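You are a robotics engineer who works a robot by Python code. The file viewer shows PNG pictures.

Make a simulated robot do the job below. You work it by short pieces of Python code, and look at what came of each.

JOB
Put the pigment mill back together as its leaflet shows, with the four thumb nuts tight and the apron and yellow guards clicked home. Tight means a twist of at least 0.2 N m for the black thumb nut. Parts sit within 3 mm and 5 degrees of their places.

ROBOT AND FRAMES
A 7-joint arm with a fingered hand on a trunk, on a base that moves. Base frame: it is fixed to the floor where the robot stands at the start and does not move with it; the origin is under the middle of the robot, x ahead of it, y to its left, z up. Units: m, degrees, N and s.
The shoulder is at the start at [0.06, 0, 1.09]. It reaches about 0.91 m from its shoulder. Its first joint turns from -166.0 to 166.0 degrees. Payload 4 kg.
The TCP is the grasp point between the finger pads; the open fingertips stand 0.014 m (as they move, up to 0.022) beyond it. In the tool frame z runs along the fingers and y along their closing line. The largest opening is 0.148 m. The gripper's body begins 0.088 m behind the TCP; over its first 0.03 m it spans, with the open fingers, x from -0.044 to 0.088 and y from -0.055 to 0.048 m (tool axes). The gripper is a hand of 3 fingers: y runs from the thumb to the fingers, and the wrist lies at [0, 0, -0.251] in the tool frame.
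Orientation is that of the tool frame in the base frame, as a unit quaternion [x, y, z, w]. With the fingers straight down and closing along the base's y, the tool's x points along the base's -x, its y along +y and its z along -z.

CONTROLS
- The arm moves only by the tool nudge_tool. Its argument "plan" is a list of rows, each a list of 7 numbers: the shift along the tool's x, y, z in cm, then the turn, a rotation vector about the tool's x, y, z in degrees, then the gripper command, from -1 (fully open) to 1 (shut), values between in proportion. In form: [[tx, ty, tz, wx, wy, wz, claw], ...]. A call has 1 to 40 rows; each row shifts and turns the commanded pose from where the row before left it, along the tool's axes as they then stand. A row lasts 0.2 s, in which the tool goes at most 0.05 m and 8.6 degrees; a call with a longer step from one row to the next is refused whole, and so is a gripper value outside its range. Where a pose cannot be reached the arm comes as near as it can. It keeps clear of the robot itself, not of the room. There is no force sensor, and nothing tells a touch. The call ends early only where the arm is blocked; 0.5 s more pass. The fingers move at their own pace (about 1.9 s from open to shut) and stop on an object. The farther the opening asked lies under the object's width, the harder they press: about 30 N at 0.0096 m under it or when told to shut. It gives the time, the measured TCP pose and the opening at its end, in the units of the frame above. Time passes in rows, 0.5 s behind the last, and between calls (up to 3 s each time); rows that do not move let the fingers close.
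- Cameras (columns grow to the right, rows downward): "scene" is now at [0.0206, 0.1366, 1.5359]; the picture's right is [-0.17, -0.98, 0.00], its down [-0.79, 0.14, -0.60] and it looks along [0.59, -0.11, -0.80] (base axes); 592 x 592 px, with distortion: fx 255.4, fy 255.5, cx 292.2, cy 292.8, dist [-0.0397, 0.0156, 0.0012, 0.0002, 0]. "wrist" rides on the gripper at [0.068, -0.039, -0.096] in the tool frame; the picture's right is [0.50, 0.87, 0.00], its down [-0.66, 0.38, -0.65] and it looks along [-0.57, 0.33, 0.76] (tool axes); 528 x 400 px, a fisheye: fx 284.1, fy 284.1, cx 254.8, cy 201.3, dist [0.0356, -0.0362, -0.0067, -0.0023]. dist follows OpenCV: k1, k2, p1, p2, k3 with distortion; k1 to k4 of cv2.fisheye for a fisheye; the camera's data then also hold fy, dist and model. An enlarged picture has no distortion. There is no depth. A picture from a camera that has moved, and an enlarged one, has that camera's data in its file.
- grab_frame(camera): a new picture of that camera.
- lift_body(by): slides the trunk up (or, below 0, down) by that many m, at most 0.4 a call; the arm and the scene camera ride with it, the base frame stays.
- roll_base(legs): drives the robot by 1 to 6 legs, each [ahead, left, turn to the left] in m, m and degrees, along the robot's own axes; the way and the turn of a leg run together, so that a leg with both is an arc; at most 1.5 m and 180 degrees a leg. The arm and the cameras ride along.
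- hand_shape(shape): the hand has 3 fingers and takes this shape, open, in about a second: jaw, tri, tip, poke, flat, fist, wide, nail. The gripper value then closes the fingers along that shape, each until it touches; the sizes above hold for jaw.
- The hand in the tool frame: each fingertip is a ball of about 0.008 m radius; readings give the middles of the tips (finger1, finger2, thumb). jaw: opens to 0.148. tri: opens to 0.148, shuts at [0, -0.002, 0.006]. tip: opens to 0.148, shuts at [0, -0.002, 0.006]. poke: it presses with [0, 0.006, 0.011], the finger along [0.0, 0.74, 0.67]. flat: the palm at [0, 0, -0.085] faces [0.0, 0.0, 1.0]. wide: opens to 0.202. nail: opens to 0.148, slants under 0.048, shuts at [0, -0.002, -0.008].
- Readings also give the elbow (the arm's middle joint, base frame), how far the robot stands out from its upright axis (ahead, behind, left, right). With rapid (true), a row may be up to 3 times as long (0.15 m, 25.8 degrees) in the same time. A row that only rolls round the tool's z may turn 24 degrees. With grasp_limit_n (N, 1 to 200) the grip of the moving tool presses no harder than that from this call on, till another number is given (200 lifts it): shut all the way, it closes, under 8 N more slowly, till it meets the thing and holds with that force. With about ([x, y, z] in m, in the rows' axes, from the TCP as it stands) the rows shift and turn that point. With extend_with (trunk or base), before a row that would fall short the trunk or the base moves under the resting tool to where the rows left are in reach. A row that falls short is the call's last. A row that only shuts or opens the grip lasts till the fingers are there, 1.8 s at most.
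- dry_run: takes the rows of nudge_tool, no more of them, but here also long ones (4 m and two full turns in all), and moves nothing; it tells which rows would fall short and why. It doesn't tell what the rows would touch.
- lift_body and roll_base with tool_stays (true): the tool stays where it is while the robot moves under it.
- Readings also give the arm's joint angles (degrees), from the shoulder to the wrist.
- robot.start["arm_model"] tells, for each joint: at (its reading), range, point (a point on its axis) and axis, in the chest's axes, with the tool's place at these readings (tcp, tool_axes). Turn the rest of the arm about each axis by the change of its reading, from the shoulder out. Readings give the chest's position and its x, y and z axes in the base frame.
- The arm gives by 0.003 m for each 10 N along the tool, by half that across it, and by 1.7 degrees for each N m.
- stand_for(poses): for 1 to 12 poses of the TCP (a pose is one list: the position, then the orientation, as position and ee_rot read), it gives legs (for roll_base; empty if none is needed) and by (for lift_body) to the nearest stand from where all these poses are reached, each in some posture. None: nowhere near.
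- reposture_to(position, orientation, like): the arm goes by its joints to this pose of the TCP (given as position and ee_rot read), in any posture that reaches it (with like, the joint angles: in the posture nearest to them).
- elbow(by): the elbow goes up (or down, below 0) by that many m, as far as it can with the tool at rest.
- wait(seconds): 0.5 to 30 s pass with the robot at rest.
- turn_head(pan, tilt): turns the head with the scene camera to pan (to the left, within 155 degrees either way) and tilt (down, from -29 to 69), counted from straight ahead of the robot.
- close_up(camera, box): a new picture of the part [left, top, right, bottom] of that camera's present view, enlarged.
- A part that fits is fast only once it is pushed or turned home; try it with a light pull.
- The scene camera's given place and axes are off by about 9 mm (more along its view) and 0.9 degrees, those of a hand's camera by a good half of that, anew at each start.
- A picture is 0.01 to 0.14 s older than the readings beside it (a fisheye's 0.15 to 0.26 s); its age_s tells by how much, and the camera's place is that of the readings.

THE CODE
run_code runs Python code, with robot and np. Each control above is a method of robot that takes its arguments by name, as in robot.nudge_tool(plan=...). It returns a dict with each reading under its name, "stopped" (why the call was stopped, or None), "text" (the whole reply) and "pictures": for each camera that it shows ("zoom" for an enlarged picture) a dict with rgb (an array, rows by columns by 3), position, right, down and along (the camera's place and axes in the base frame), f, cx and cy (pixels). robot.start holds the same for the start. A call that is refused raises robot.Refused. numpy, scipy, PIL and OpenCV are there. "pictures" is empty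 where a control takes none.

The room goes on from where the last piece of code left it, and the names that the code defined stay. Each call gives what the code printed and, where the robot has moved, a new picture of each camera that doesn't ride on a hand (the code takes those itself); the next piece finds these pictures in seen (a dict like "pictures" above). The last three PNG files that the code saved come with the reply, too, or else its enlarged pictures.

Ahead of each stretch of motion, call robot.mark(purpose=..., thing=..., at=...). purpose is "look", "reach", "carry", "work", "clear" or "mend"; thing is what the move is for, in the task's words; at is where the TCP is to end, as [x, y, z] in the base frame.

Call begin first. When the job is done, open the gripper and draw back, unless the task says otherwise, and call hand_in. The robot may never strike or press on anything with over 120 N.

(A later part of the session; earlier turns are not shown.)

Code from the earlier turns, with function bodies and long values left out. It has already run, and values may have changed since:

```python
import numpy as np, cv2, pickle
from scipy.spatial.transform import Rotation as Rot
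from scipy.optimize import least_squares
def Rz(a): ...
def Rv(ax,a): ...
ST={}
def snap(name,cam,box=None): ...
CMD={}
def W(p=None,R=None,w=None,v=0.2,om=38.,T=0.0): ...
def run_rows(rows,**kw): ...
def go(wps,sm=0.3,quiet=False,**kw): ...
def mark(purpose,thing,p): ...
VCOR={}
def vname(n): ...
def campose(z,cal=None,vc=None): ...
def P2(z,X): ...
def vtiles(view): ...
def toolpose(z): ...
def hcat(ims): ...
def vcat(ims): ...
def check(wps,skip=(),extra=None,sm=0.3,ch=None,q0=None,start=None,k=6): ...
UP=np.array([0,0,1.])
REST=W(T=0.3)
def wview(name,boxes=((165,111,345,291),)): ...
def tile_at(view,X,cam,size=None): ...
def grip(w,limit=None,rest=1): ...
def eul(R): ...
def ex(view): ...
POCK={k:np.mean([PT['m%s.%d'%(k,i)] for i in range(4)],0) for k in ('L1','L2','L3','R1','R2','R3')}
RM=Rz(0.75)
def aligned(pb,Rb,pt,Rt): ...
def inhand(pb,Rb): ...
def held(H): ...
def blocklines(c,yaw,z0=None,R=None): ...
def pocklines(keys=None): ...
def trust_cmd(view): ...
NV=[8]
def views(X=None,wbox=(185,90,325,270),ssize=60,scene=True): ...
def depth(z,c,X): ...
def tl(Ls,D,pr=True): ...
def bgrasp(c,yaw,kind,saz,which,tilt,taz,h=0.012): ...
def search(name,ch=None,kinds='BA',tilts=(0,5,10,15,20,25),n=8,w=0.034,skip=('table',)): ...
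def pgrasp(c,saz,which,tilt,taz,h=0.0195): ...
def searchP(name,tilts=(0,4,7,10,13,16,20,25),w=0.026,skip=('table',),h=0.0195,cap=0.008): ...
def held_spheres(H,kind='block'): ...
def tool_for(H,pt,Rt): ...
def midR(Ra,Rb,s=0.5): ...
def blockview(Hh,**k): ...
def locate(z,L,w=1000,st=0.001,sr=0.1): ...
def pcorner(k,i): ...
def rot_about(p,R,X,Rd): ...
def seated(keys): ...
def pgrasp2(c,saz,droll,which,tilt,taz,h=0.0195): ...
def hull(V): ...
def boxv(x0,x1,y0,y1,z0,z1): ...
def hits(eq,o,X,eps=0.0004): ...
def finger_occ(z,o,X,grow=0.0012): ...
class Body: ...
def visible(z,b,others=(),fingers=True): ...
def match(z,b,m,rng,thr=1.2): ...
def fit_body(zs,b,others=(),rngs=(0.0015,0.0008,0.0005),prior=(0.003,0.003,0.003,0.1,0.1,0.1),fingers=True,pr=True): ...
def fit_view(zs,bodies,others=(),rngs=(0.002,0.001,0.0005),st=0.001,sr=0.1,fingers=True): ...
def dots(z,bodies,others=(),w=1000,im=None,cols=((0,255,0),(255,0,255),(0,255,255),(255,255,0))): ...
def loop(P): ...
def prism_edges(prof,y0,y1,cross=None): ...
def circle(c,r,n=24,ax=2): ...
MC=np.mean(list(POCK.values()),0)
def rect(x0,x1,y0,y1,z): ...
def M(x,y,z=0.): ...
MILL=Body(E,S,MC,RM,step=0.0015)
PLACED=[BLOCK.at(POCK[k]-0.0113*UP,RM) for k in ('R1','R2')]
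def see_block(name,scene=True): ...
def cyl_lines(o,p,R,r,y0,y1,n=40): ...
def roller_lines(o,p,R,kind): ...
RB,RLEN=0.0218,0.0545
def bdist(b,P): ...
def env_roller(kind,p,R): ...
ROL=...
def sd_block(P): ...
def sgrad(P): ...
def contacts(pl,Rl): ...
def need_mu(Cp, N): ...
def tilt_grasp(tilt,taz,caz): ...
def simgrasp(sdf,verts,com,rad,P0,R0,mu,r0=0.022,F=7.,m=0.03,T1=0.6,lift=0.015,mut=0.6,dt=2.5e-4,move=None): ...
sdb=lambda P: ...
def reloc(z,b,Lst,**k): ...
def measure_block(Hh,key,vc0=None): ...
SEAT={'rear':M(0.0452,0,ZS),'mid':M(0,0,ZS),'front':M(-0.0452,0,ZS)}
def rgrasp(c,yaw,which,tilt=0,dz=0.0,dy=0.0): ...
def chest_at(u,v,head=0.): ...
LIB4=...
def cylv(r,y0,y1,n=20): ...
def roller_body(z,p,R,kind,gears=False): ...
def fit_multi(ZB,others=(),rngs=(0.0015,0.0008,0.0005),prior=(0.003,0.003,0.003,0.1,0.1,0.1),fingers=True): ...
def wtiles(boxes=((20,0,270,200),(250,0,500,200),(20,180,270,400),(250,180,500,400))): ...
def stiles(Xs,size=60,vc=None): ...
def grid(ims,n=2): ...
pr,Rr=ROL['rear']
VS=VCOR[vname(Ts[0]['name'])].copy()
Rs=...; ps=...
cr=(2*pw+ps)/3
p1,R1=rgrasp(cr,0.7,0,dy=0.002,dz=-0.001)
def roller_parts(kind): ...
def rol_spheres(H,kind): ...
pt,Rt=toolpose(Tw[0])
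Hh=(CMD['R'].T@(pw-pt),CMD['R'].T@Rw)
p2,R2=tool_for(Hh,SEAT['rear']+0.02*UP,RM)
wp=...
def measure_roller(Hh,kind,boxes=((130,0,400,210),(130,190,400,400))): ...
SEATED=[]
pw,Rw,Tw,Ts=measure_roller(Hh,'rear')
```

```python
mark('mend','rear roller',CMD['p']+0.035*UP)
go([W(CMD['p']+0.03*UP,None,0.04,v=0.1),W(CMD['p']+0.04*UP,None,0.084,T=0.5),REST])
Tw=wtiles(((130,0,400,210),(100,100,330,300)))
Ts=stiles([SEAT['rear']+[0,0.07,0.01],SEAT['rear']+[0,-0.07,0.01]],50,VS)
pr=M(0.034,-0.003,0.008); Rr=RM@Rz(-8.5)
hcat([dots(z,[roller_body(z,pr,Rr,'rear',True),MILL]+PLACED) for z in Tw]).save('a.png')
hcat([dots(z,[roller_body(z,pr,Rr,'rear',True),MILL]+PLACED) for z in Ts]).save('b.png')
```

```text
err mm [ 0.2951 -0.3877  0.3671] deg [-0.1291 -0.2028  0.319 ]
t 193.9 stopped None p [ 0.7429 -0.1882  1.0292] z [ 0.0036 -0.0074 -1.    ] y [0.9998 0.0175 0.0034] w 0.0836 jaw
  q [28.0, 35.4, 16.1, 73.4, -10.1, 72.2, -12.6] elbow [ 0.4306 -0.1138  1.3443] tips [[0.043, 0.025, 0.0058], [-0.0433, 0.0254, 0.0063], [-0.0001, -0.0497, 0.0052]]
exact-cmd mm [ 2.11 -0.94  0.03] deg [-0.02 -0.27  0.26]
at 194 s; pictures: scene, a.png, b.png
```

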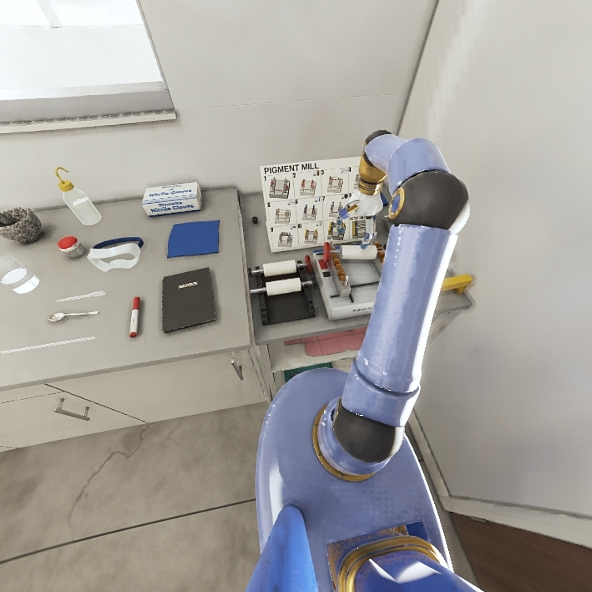

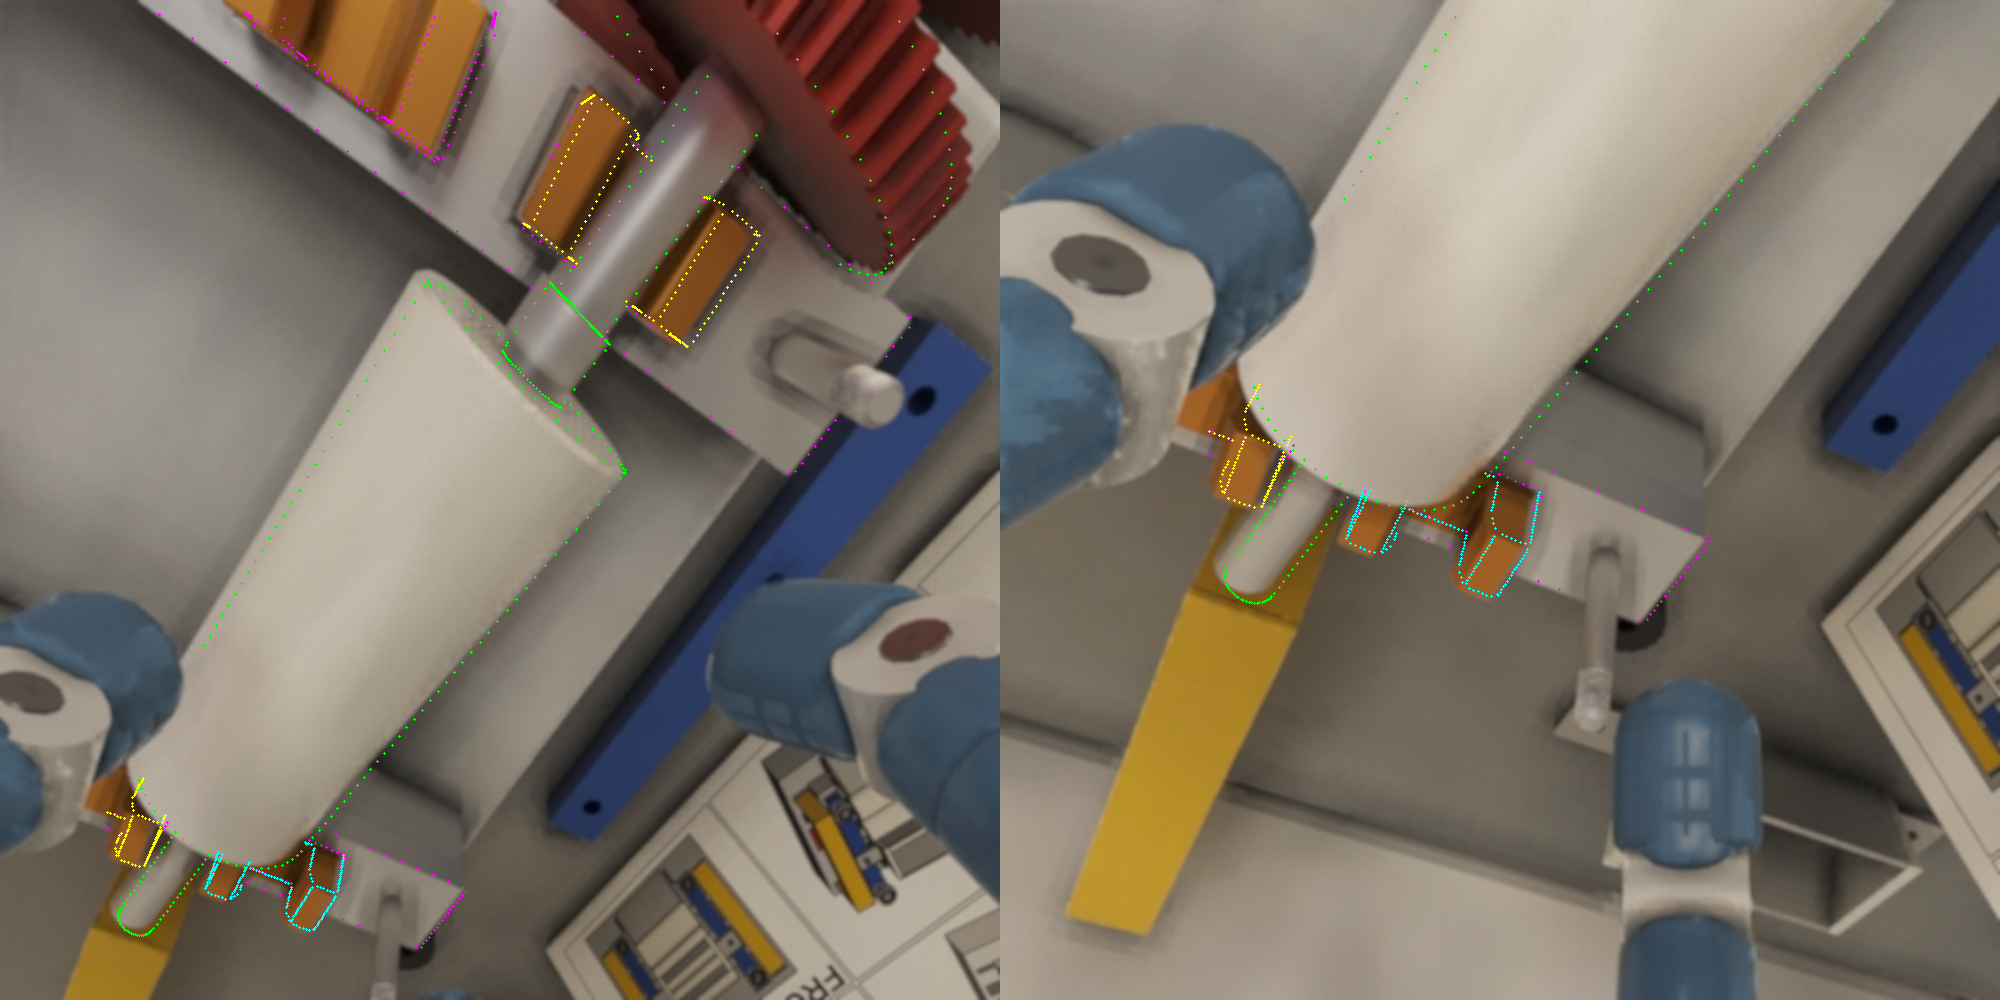

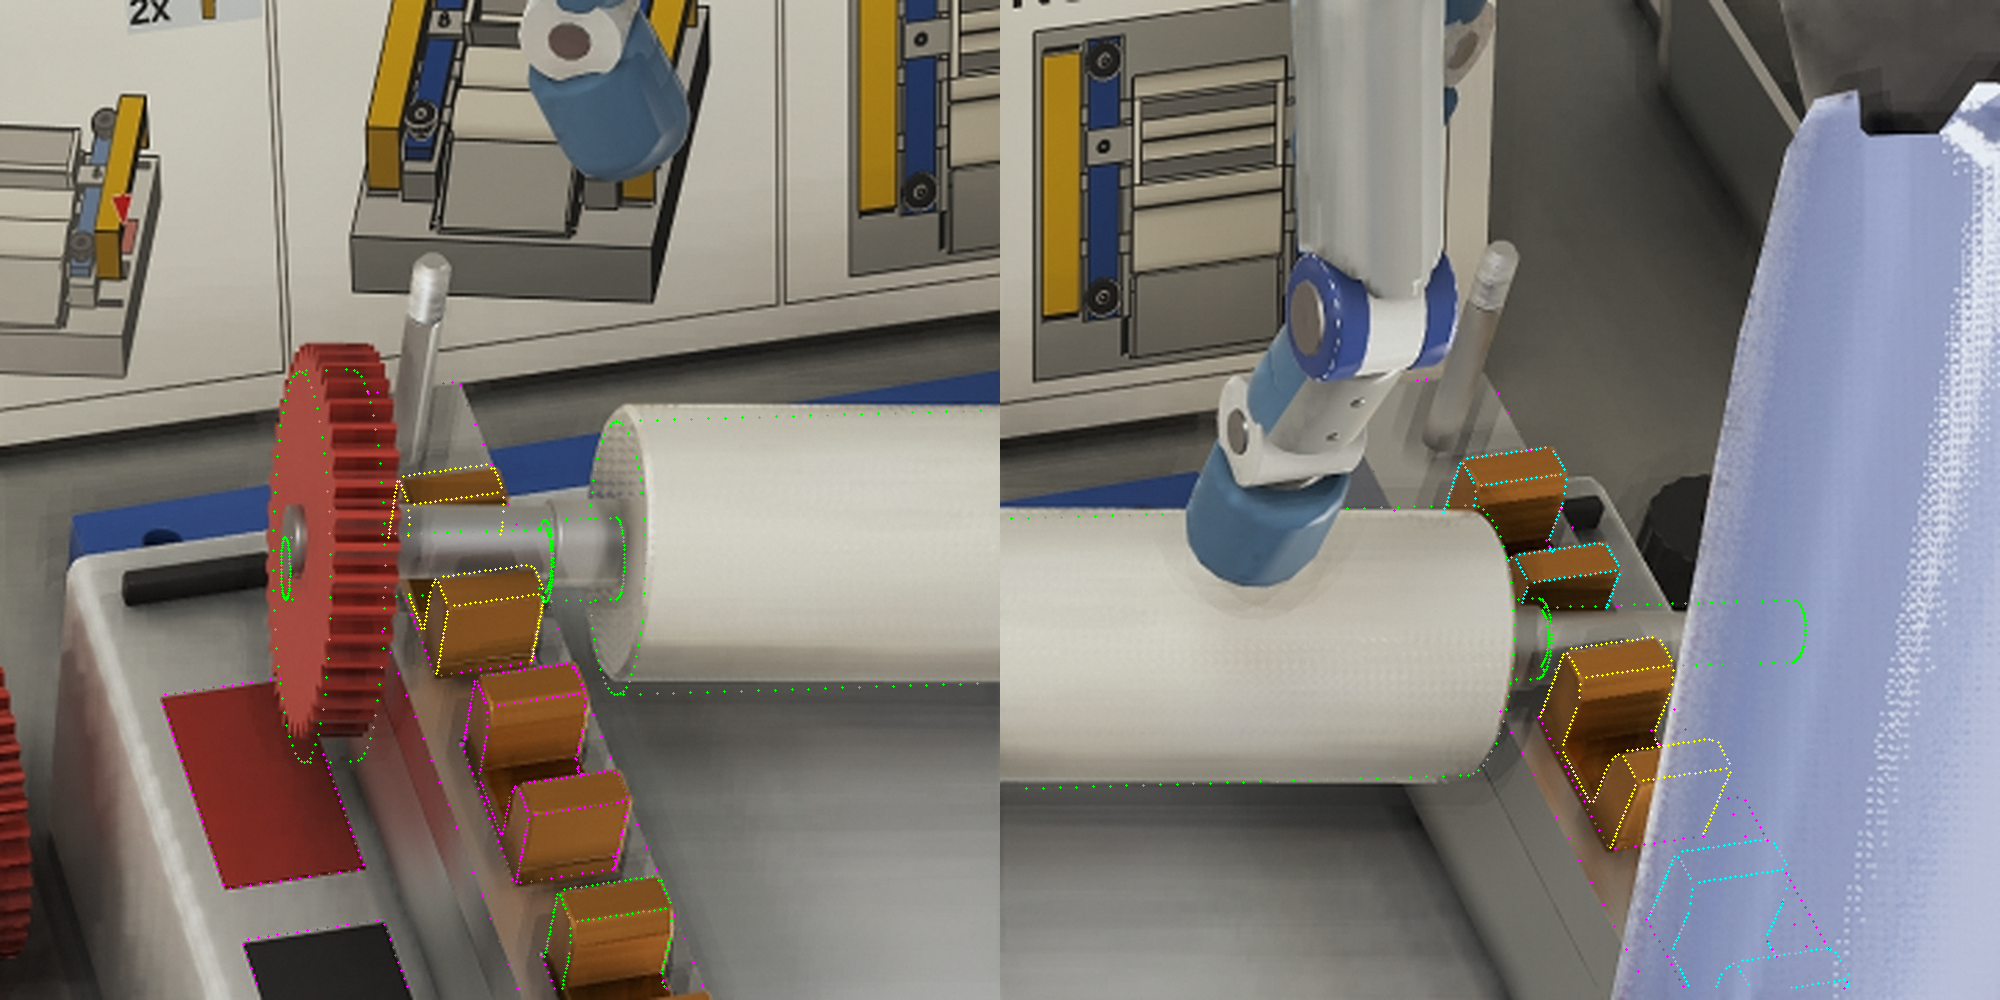

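```python
LIB5='''
def roller_parts(kind):
    P=[(RB,-RLEN,RLEN),(0.0073,RLEN,0.066),(0.0073,-0.066,-RLEN),(0.006,0.066,0.108),(0.006,-0.108,-0.066)]
    big,small=0.0312,0.0163
    if kind=='rear': P+=[(big,0.097,0.1055)]
    if kind=='mid': P+=[(small,0.097,0.1055),(big,-0.1055,-0.097)]
    if kind=='front': P+=[(small,-0.1055,-0.097)]
    return P
'''
exec(LIB5); open('lib.py','a').write(LIB5)
fit_view(Tw,[MILL]+PLACED,[roller_body(Tw[0],pr,Rr,'rear')],rngs=(0.002,0.001,0.0005),st=0.002); print(VCOR[vname(Tw[0]['name'])])
pr=M(0.033,-0.002,0.010); Rr=RM@Rz(-8.5)@Rv([1,0,0],2)
pw,Rw=fit_multi([(z,roller_body(z,pr,Rr,'rear')) for z in Tw+Ts],[MILL]+PLACED,prior=(0.003,0.003,0.003,0.05,0.001,0.05),rngs=(0.003,0.002,0.001,0.0007))
print([(1000*RM.T@(pw+y*Rw[:,1]-MC)).round(1) for y in (0.075,0,-0.075)])
hcat([dots(z,[roller_body(z,pw,Rw,'rear',True),MILL]+PLACED) for z in (Tw[0],Ts[0])]).save('a.png')
```

```text
view w61 n 956 shift mm [ 1.    0.3  -0.73] deg [ 0.07 -0.07  0.23] cost 0.48
[-0.0011  0.0012 -0.0008  0.0012 -0.0012  0.0041]
fit: n [332, 128, 281, 145] moved mm [-0.09 -0.02  0.35] deg [ 1.09 -0.    0.26] sd [0.04 0.03 0.06] [0.04 0.06 0.03] cost 0.45
[array([43.6, 72.1, 14.4]), array([32.9, -2. , 10.4]), array([ 22.2, -76.1,   6.3])]
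at 194 s; pictures: a.png
```

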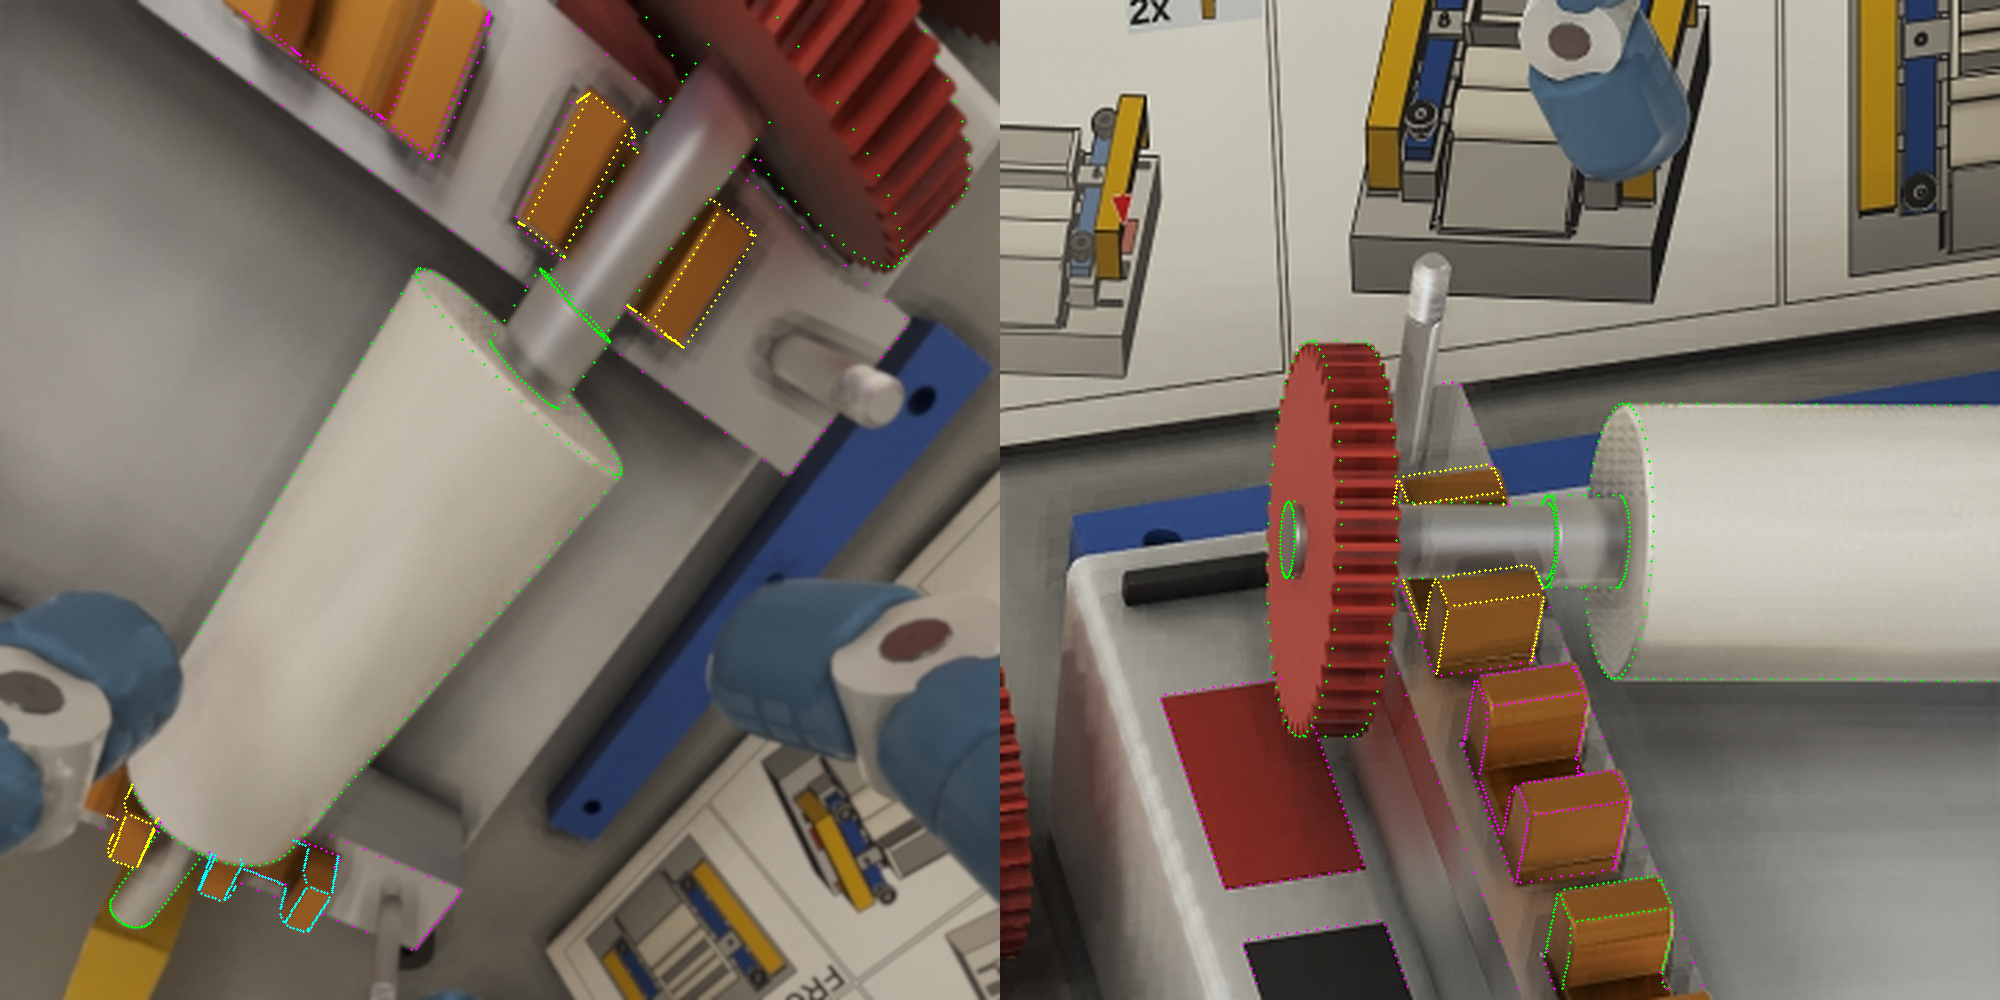

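```python
def rgrasp2(c,Rr,which=0,tilt=0,dz=0.006,dy=0.003):
    """as rgrasp, for a roller with axes Rr"""
    p,R=rgrasp(np.zeros(3),0,which,tilt,dz=-dz+0.0,dy=dy); p=p+R[:,2]*0.002
    return c+Rr@p,Rr@R
def upright(Rr):
    y=Rr[:,1]; x=np.cross(y,UP); x/=np.linalg.norm(x); return np.stack([x,y,np.cross(x,y)],1)
pt,Rt=toolpose(Tw[0]); dcmd=CMD['p']-pt; print(dcmd)
Rw=upright(Rw); p1,R1=rgrasp2(pw,Rw); print('balls below axis',[(Rw.T@(p1+R1@np.array([0,0,z_])-pw))[2] for z_ in (0.003,0.006)])
env_roller('rear',pw,Rw)
wp=[W(p1+dcmd+0.04*UP,R1,0.084,v=0.1),W(p1+dcmd,R1,0.084,v=0.08)]
check(wp)
```

```text
[-0.001  -0.0003  0.0007]
balls below axis [np.float64(-0.00499999999999997), np.float64(-0.008000000000000033)]
6 rows; ik err 0.0 mm q end [30. 38. 15. 81. -7. 63. -7.] | rol_rear0 4(f1@6), railR 6(f2@6), blkR1 6(f2@6), studR1 10(f2@6), railL 15(f1@6), studL1 18(f1@6)
at 194 s; pictures: none, as the robot has not moved
```

```python
p1,R1=rgrasp2(pw,Rw,dz=0.005)
go([W(p1+dcmd+0.04*UP,R1,0.084,v=0.1),W(p1+dcmd,R1,0.084,v=0.08)],quiet=True)
grip(0.0,limit=30,rest=0); print(ST['fingertips'])
Tw=wtiles(((130,0,400,210),(130,190,400,400)))
fit_view(Tw,[MILL]+PLACED,[roller_body(Tw[0],pw,Rw,'rear')],rngs=(0.002,0.001,0.0005),st=0.002)
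pw2,Rw2=fit_multi([(z,roller_body(z,pw,Rw,'rear')) for z in Tw],[MILL]+PLACED,prior=(0.003,0.003,0.003,0.05,0.001,0.05),rngs=(0.003,0.002,0.001,0.0007))
print([(1000*RM.T@(pw2+y*Rw2[:,1]-MC)).round(1) for y in (0.075,0,-0.075)])
pt,Rt=toolpose(Tw[0]); print('tips',[(1000*upright(Rw2).T@(pt+Rt@np.array(t)-pw2)).round(1) for t in ST['fingertips']])
hcat([dots(z,[roller_body(z,pw2,Rw2,'rear',True),MILL]+PLACED) for z in Tw]).save('a.png')
```

```text
err mm [-0.3441 -0.5436 -0.9555] deg [-0.1775 -0.0741 -0.1995]
t 197.0 width 0.055 r [0.0353 0.0353 0.0363] z [0.0071 0.0062 0.0062] None
[[0.0307, 0.0175, 0.0071], [-0.0305, 0.0178, 0.0062], [0.0009, -0.0363, 0.0062]]
exact-cmd mm [ 1.36 -0.63 -0.69] deg [-0.26 -0.14 -0.13]
view w62 n 446 shift mm [0.91 0.19 0.36] deg [ 0.12 -0.05  0.07] cost 0.55
fit: n [248, 121] moved mm [-0.55  0.44  1.04] deg [ 0.03  0.   -0.14] sd [0.04 0.02 0.1 ] [0.08 0.06 0.04] cost 0.33
[array([43.3, 72.5, 15.5]), array([32.4, -1.6, 11.4]), array([ 21.4, -75.7,   7.3])]
tips [array([27.2, 33.2, -8. ]), array([ 27.6, -28. ,  -7. ]), array([-26.6,   3.4,  -7.3])]
at 197 s; pictures: scene, a.png
```

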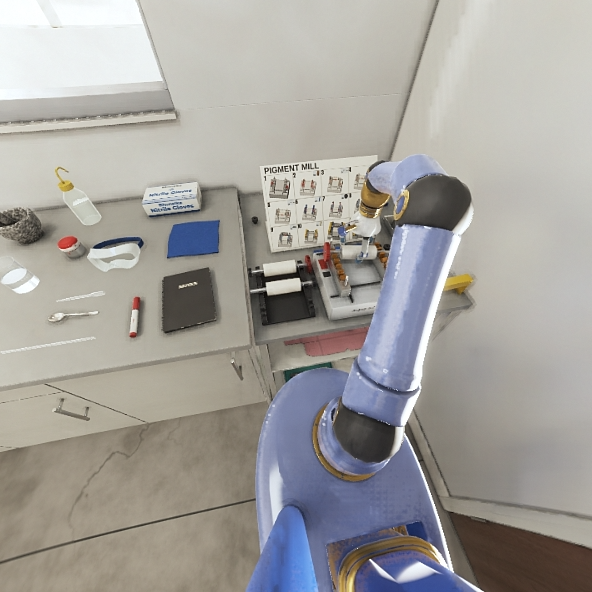

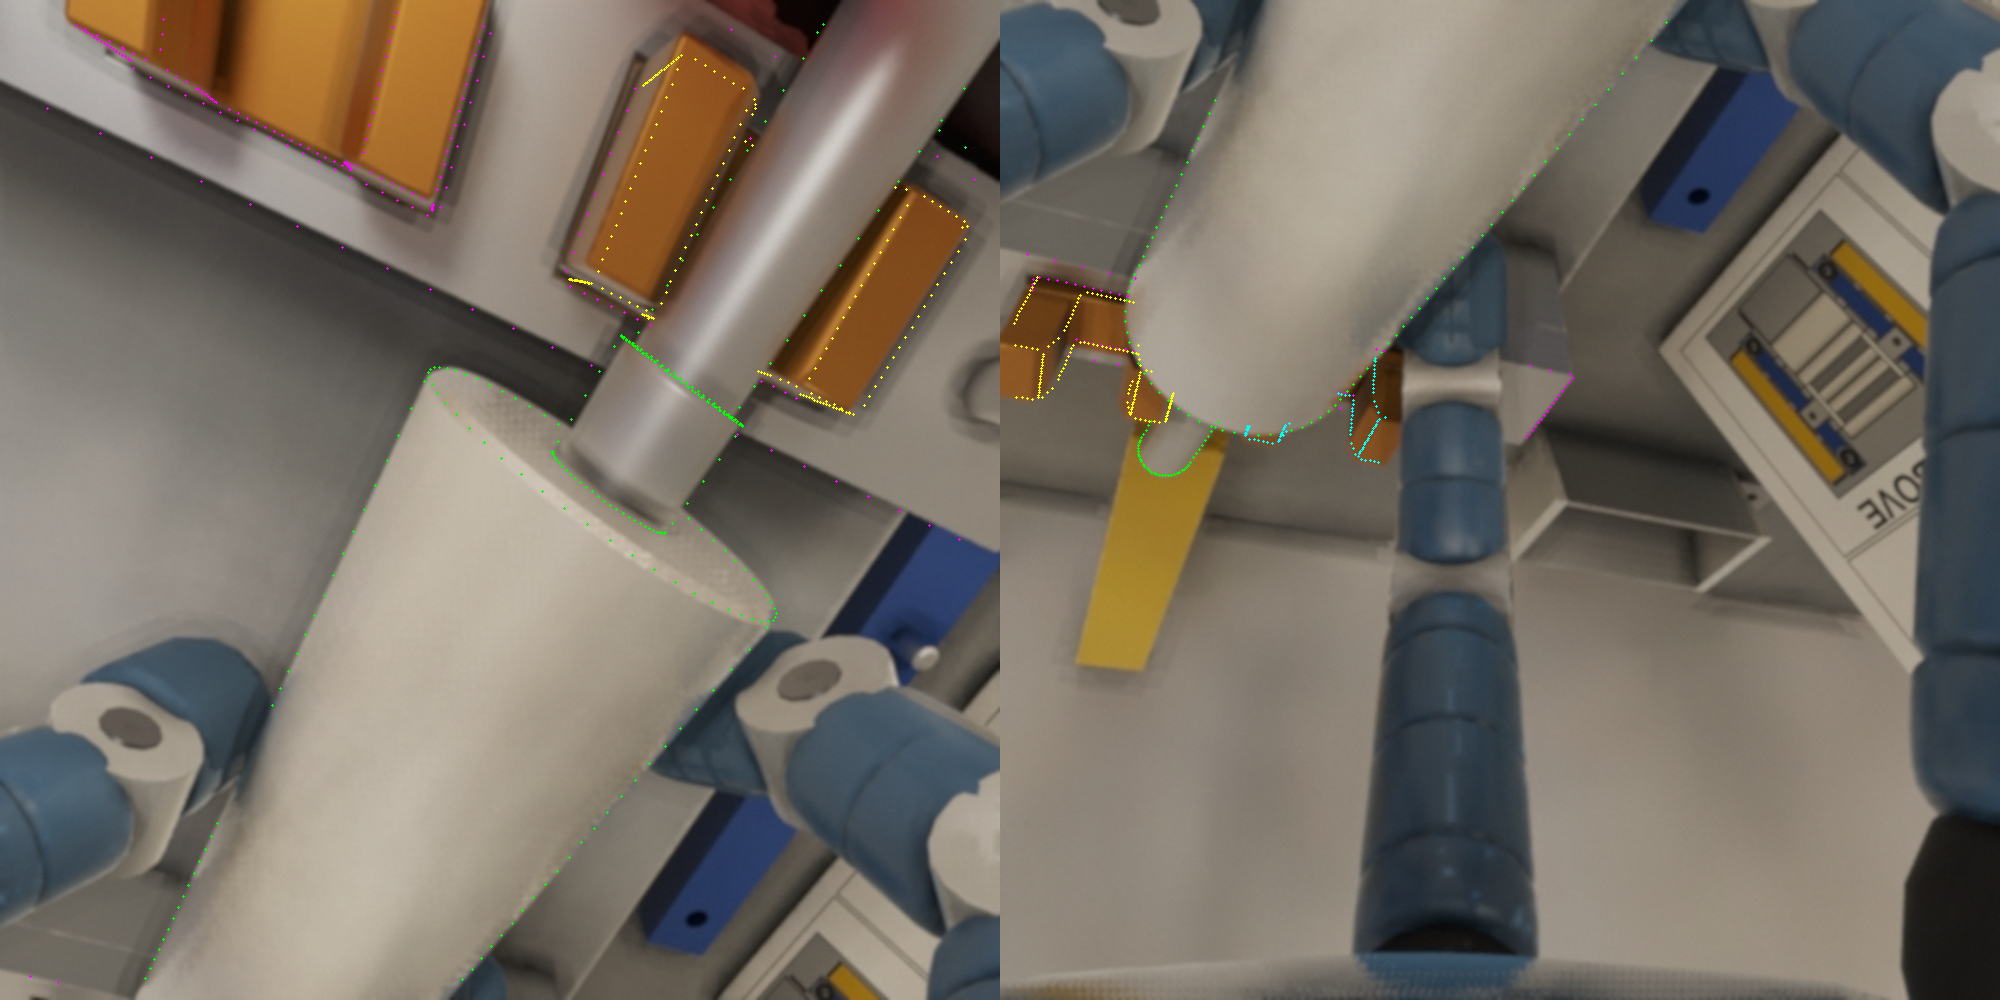

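```python
Hh=(CMD['R'].T@(pw2-pt),CMD['R'].T@upright(Rw2)); env_roller('rear',None,None)
pA,RA=aligned(pw2,upright(Rw2),pw2+0.017*UP,upright(Rw2)); pB,RB_=aligned(pw2,upright(Rw2),SEAT['rear']+0.0175*UP,RM)
go([W(pA,RA,v=0.05),W(pB+0.002*UP,RB_,v=0.04,om=20),W(pB,RB_,v=0.03),REST],quiet=True); print(ST['fingertips'])
pw,Rw,Tw,Ts=measure_roller(Hh,'rear')
pt,Rt=toolpose(Tw[0]); print('tips',[(1000*upright(Rw).T@(pt+Rt@np.array(t)-pw)).round(1) for t in ST['fingertips']])
```

```text
err mm [0.9752 1.5142 1.6646] deg [-0.0456  0.0811 -0.2075]
[[0.01, 0.0095, 0.0081], [-0.026, 0.0131, 0.0065], [0.0, -0.0483, 0.0056]]
exact-cmd mm [1.27 1.28 1.59] deg [-0.06  0.11 -0.08]
view w63 n 320 shift mm [-0.05  1.85  0.03] deg [-0.07  0.01 -0.02] cost 0.5
fit: n [130, 36] moved mm [-1.62 -0.1   1.44] deg [1.71 0.   1.22] sd [0.1  0.04 0.16] [0.1  0.06 0.07] cost 0.57
roller off seat mm [-2.52  1.45 18.64] axis [-1.22  1.71]
tips [array([ 21.1,  11.8, -10.9]), array([ 23.9, -24.2,  -8.1]), array([-36.9,   3.1,  -8. ])]
at 199 s; pictures: scene, a.png, b.png
```

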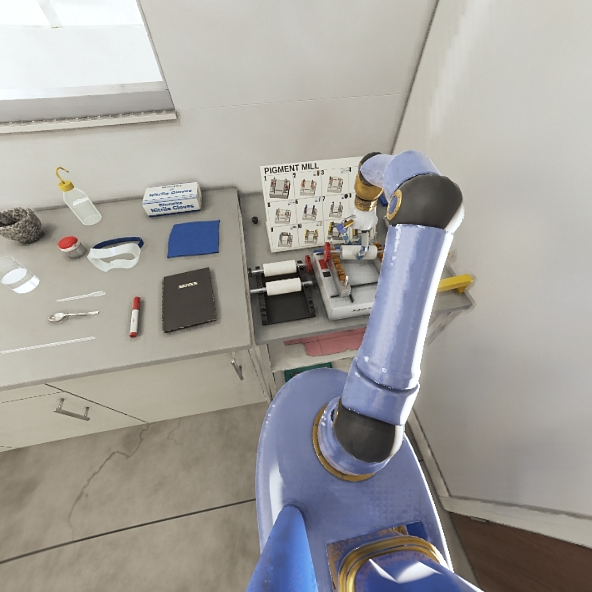

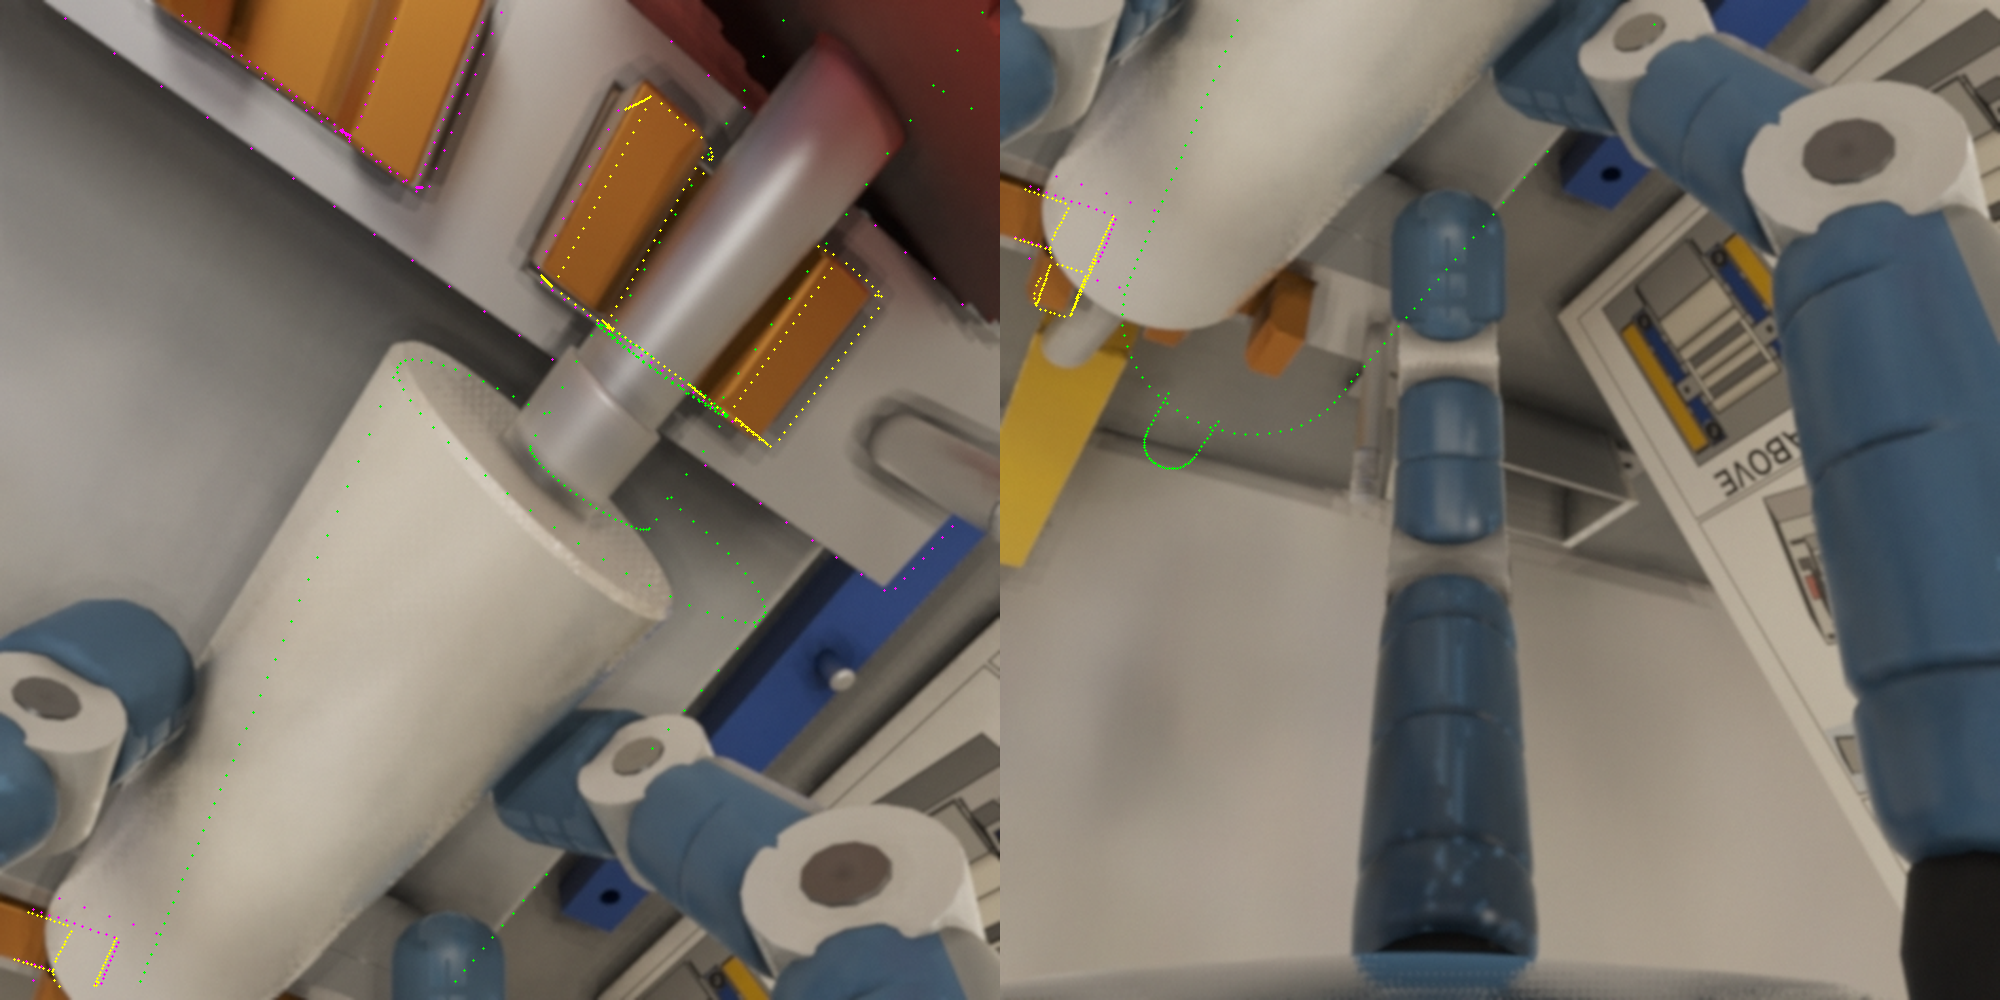

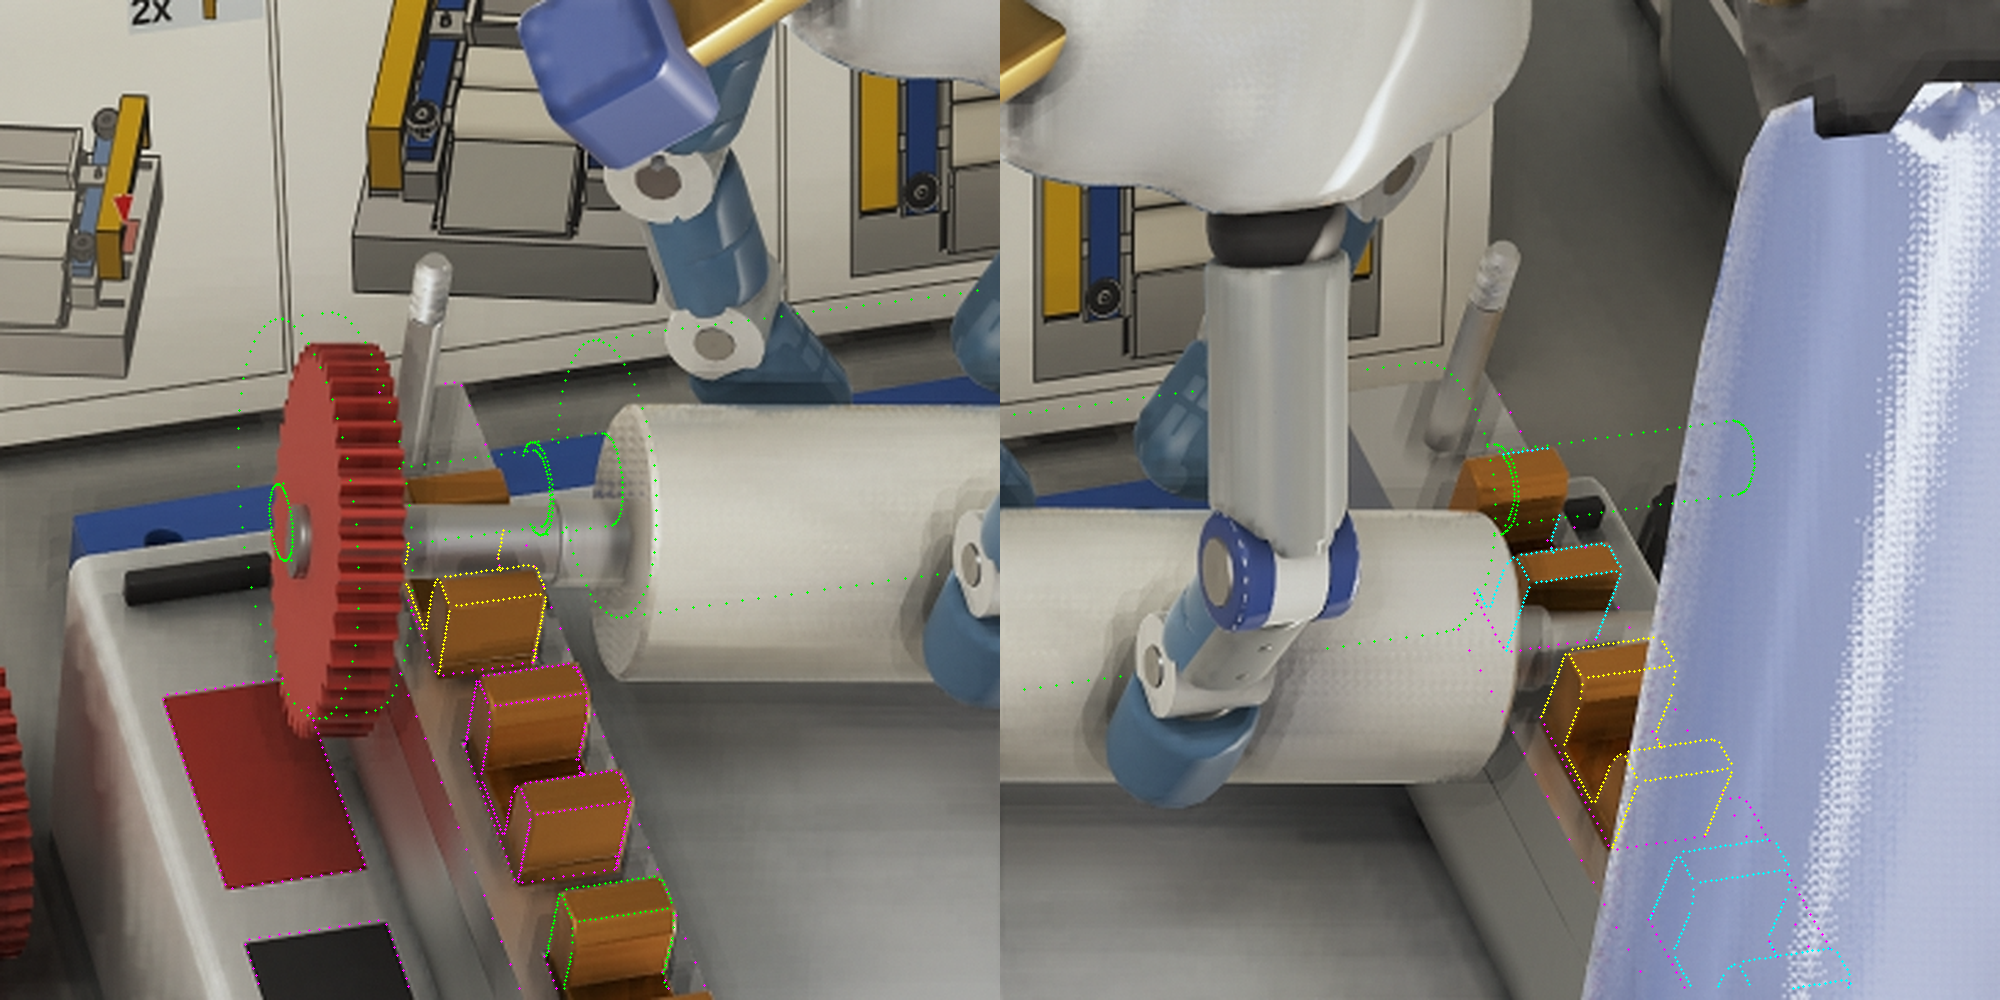

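```python
pw=pw2-0.001*UP; Rw=upright(Rw2)
p1,R1=rgrasp2(pw,Rw,dz=0.008)
grip(0.084,rest=0)
go([W(p1+dcmd+0.014*UP,R1,0.084,v=0.05,om=25),W(p1+dcmd,R1,0.084,v=0.05)],quiet=True)
r=grip(0.0,limit=50,rest=0); print(ST['fingertips'])
for i in range(2):
    r=run_rows([[0,0,0,0,0,0,1.0]]); print(r['t'],r['width'],ST['fingertips'])
Tw=wtiles(((130,0,400,210),(130,190,400,400)))
fit_view(Tw,[MILL]+PLACED,[roller_body(Tw[0],pw,Rw,'rear')],rngs=(0.002,0.001,0.0005),st=0.002)
pw2,Rw2=fit_multi([(z,roller_body(z,pw+0.002*UP,Rw,'rear')) for z in Tw],[MILL]+PLACED,prior=(0.003,0.003,0.003,0.05,0.001,0.05),rngs=(0.003,0.002,0.001,0.0007))
print([(1000*RM.T@(pw2+y*Rw2[:,1]-MC)).round(1) for y in (0.075,0,-0.075)])
pt,Rt=toolpose(Tw[0]); print('tips',[(1000*upright(Rw2).T@(pt+Rt@np.array(t)-pw2)).round(1) for t in ST['fingertips']])
hcat([dots(z,[roller_body(z,pw2,Rw2,'rear',True),MILL]+PLACED) for z in Tw]).save('a.png')
```

```text
t 200.1 width 0.0842 r [0.0506 0.0499 0.0495] z [0.0056 0.0055 0.0061] None
err mm [-0.0353 -0.6744 -0.8064] deg [-0.1123 -0.0082  0.1014]
t 203.2 width 0.052 r [0.0343 0.0341 0.0361] z [0.0065 0.0061 0.0059] None
[[0.0297, 0.0171, 0.0065], [-0.0287, 0.0185, 0.0061], [-0.0004, -0.0361, 0.0059]]
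203.9 0.0452 [[0.0252, 0.0161, 0.0065], [-0.0249, 0.0162, 0.0071], [-0.0004, -0.0361, 0.0059]]
204.6 0.0377 [[0.0203, 0.015, 0.0086], [-0.02, 0.0143, 0.0081], [0.0003, -0.037, 0.006]]
exact-cmd mm [ 3.62 -0.46 -1.08] deg [-0.2  -0.07  0.2 ]
view w64 n 365 shift mm [ 0.48  0.44 -0.04] deg [ 0.12 -0.03 -0.04] cost 0.44
fit: n [243, 120] moved mm [-2.27 -0.76 -0.37] deg [ 0.11  0.   -0.19] sd [0.04 0.03 0.09] [0.07 0.06 0.04] cost 0.42
[array([41.2, 71.7, 16.2]), array([30.1, -2.3, 12. ]), array([ 18.9, -76.3,   7.8])]
tips [array([ 25.7,  24.5, -13.6]), array([ 25.2, -15.8, -13. ]), array([-26.2,   4.1, -11.1])]
at 205 s; pictures: scene, a.png
```

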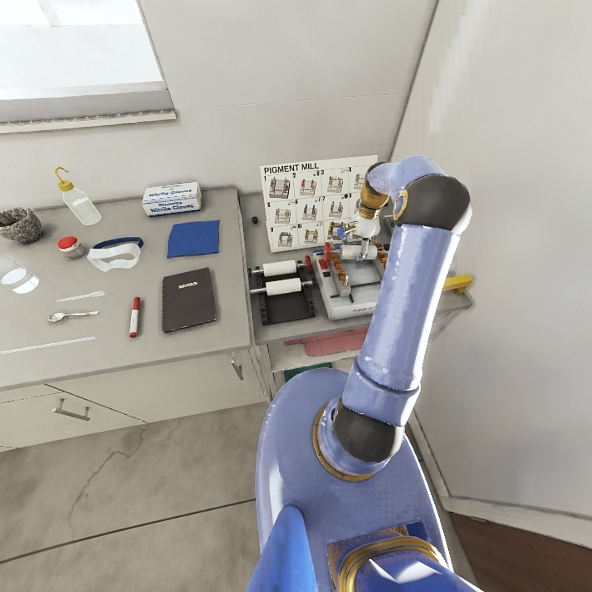

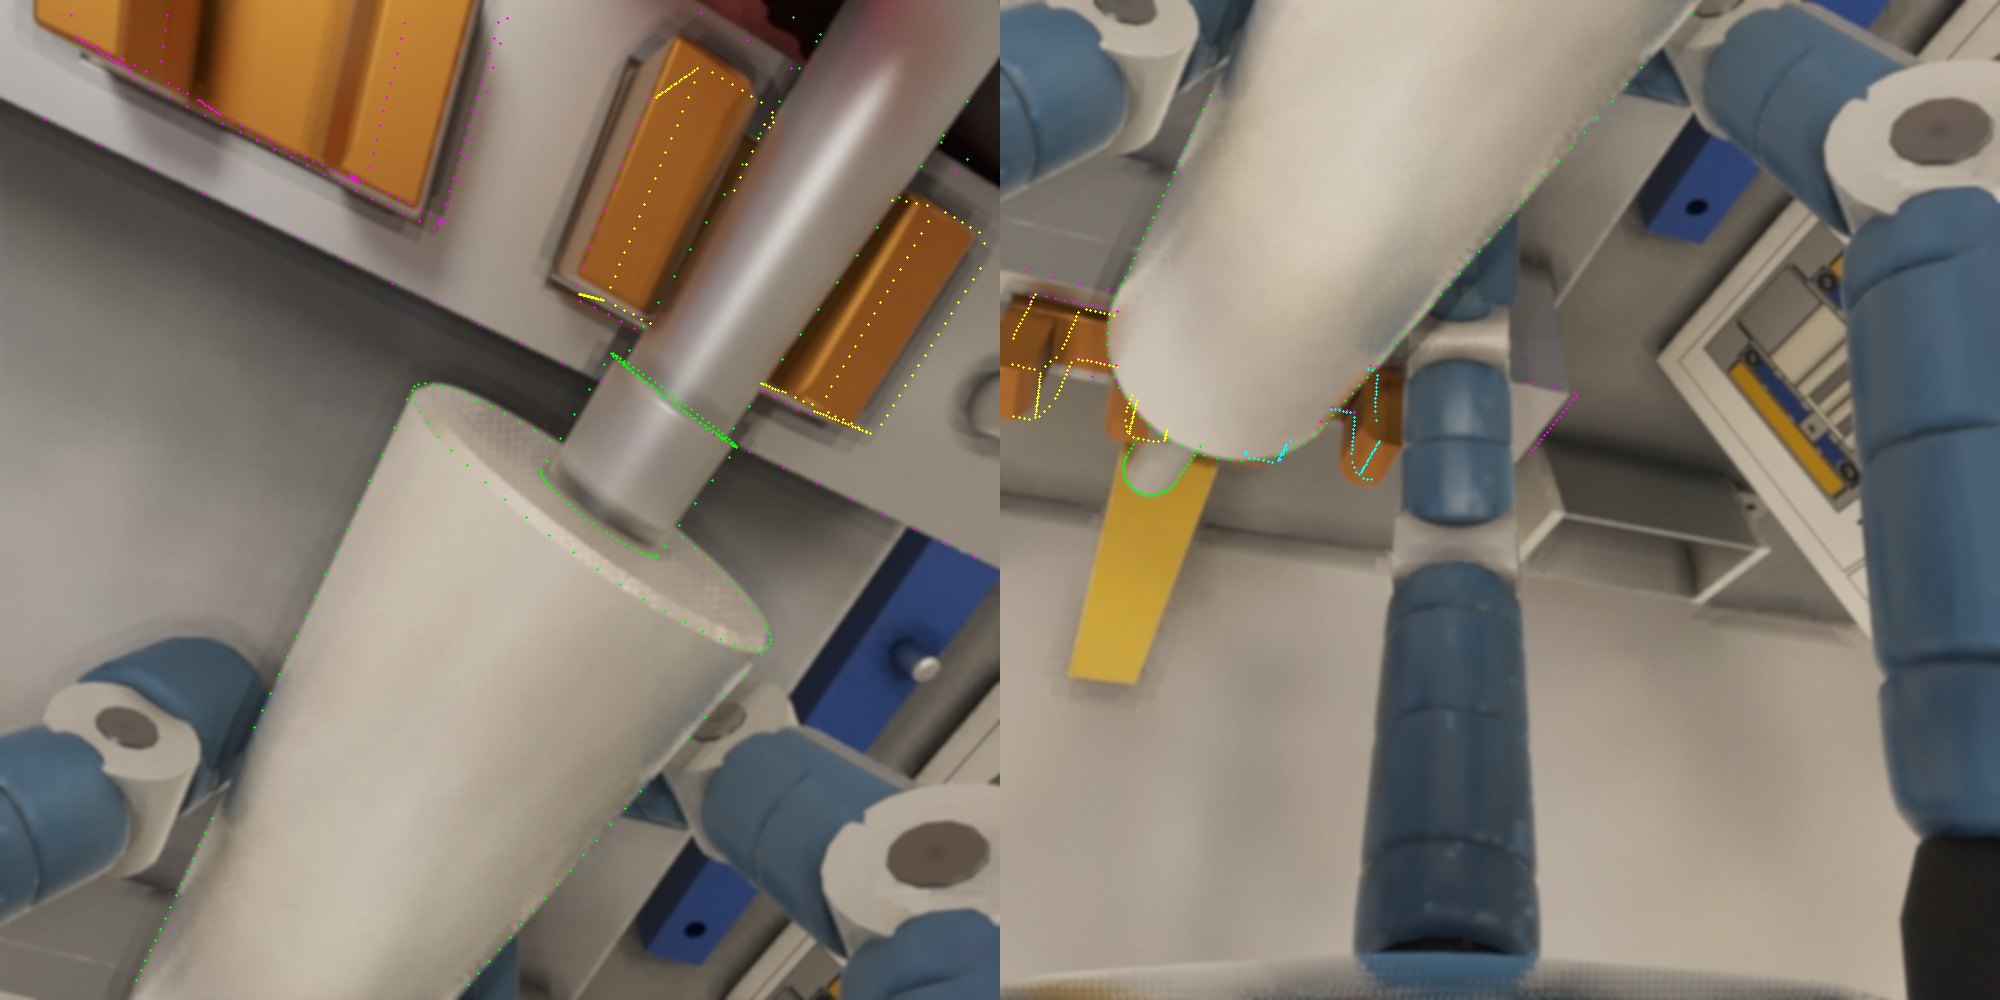

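```python
Hh=(CMD['R'].T@(pw2-pt),CMD['R'].T@upright(Rw2))
r=go([W(CMD['p']+0.005*UP+RM@np.array([0.002,0,0]),v=0.03),REST],quiet=True); print(r['t'],r['width'],ST['fingertips'])
Tw=wtiles(((130,0,400,210),(130,190,400,400)))
Ts=stiles([SEAT['rear']+[0,0.07,0.01],SEAT['rear']+[0,-0.07,0.01]],50,VS)
pr,Rr=held(Hh)
hcat([dots(z,[roller_body(z,pr,Rr,'rear',True),MILL]+PLACED) for z in Tw]).save('a.png')
hcat([dots(z,[roller_body(z,pr,Rr,'rear',True),MILL]+PLACED) for z in Ts]).save('b.png')
```

```text
err mm [ 3.0672  0.3023 -4.0064] deg [-0.2325 -0.2343  0.0949]
205.9 0.0295 [[0.0049, 0.0101, 0.0059], [-0.0053, 0.01, 0.0061], [-0.0008, -0.0377, 0.0063]]
exact-cmd mm [ 3.12 -0.87 -3.08] deg [-0.17 -0.13  0.15]
at 206 s; pictures: scene, a.png, b.png
```

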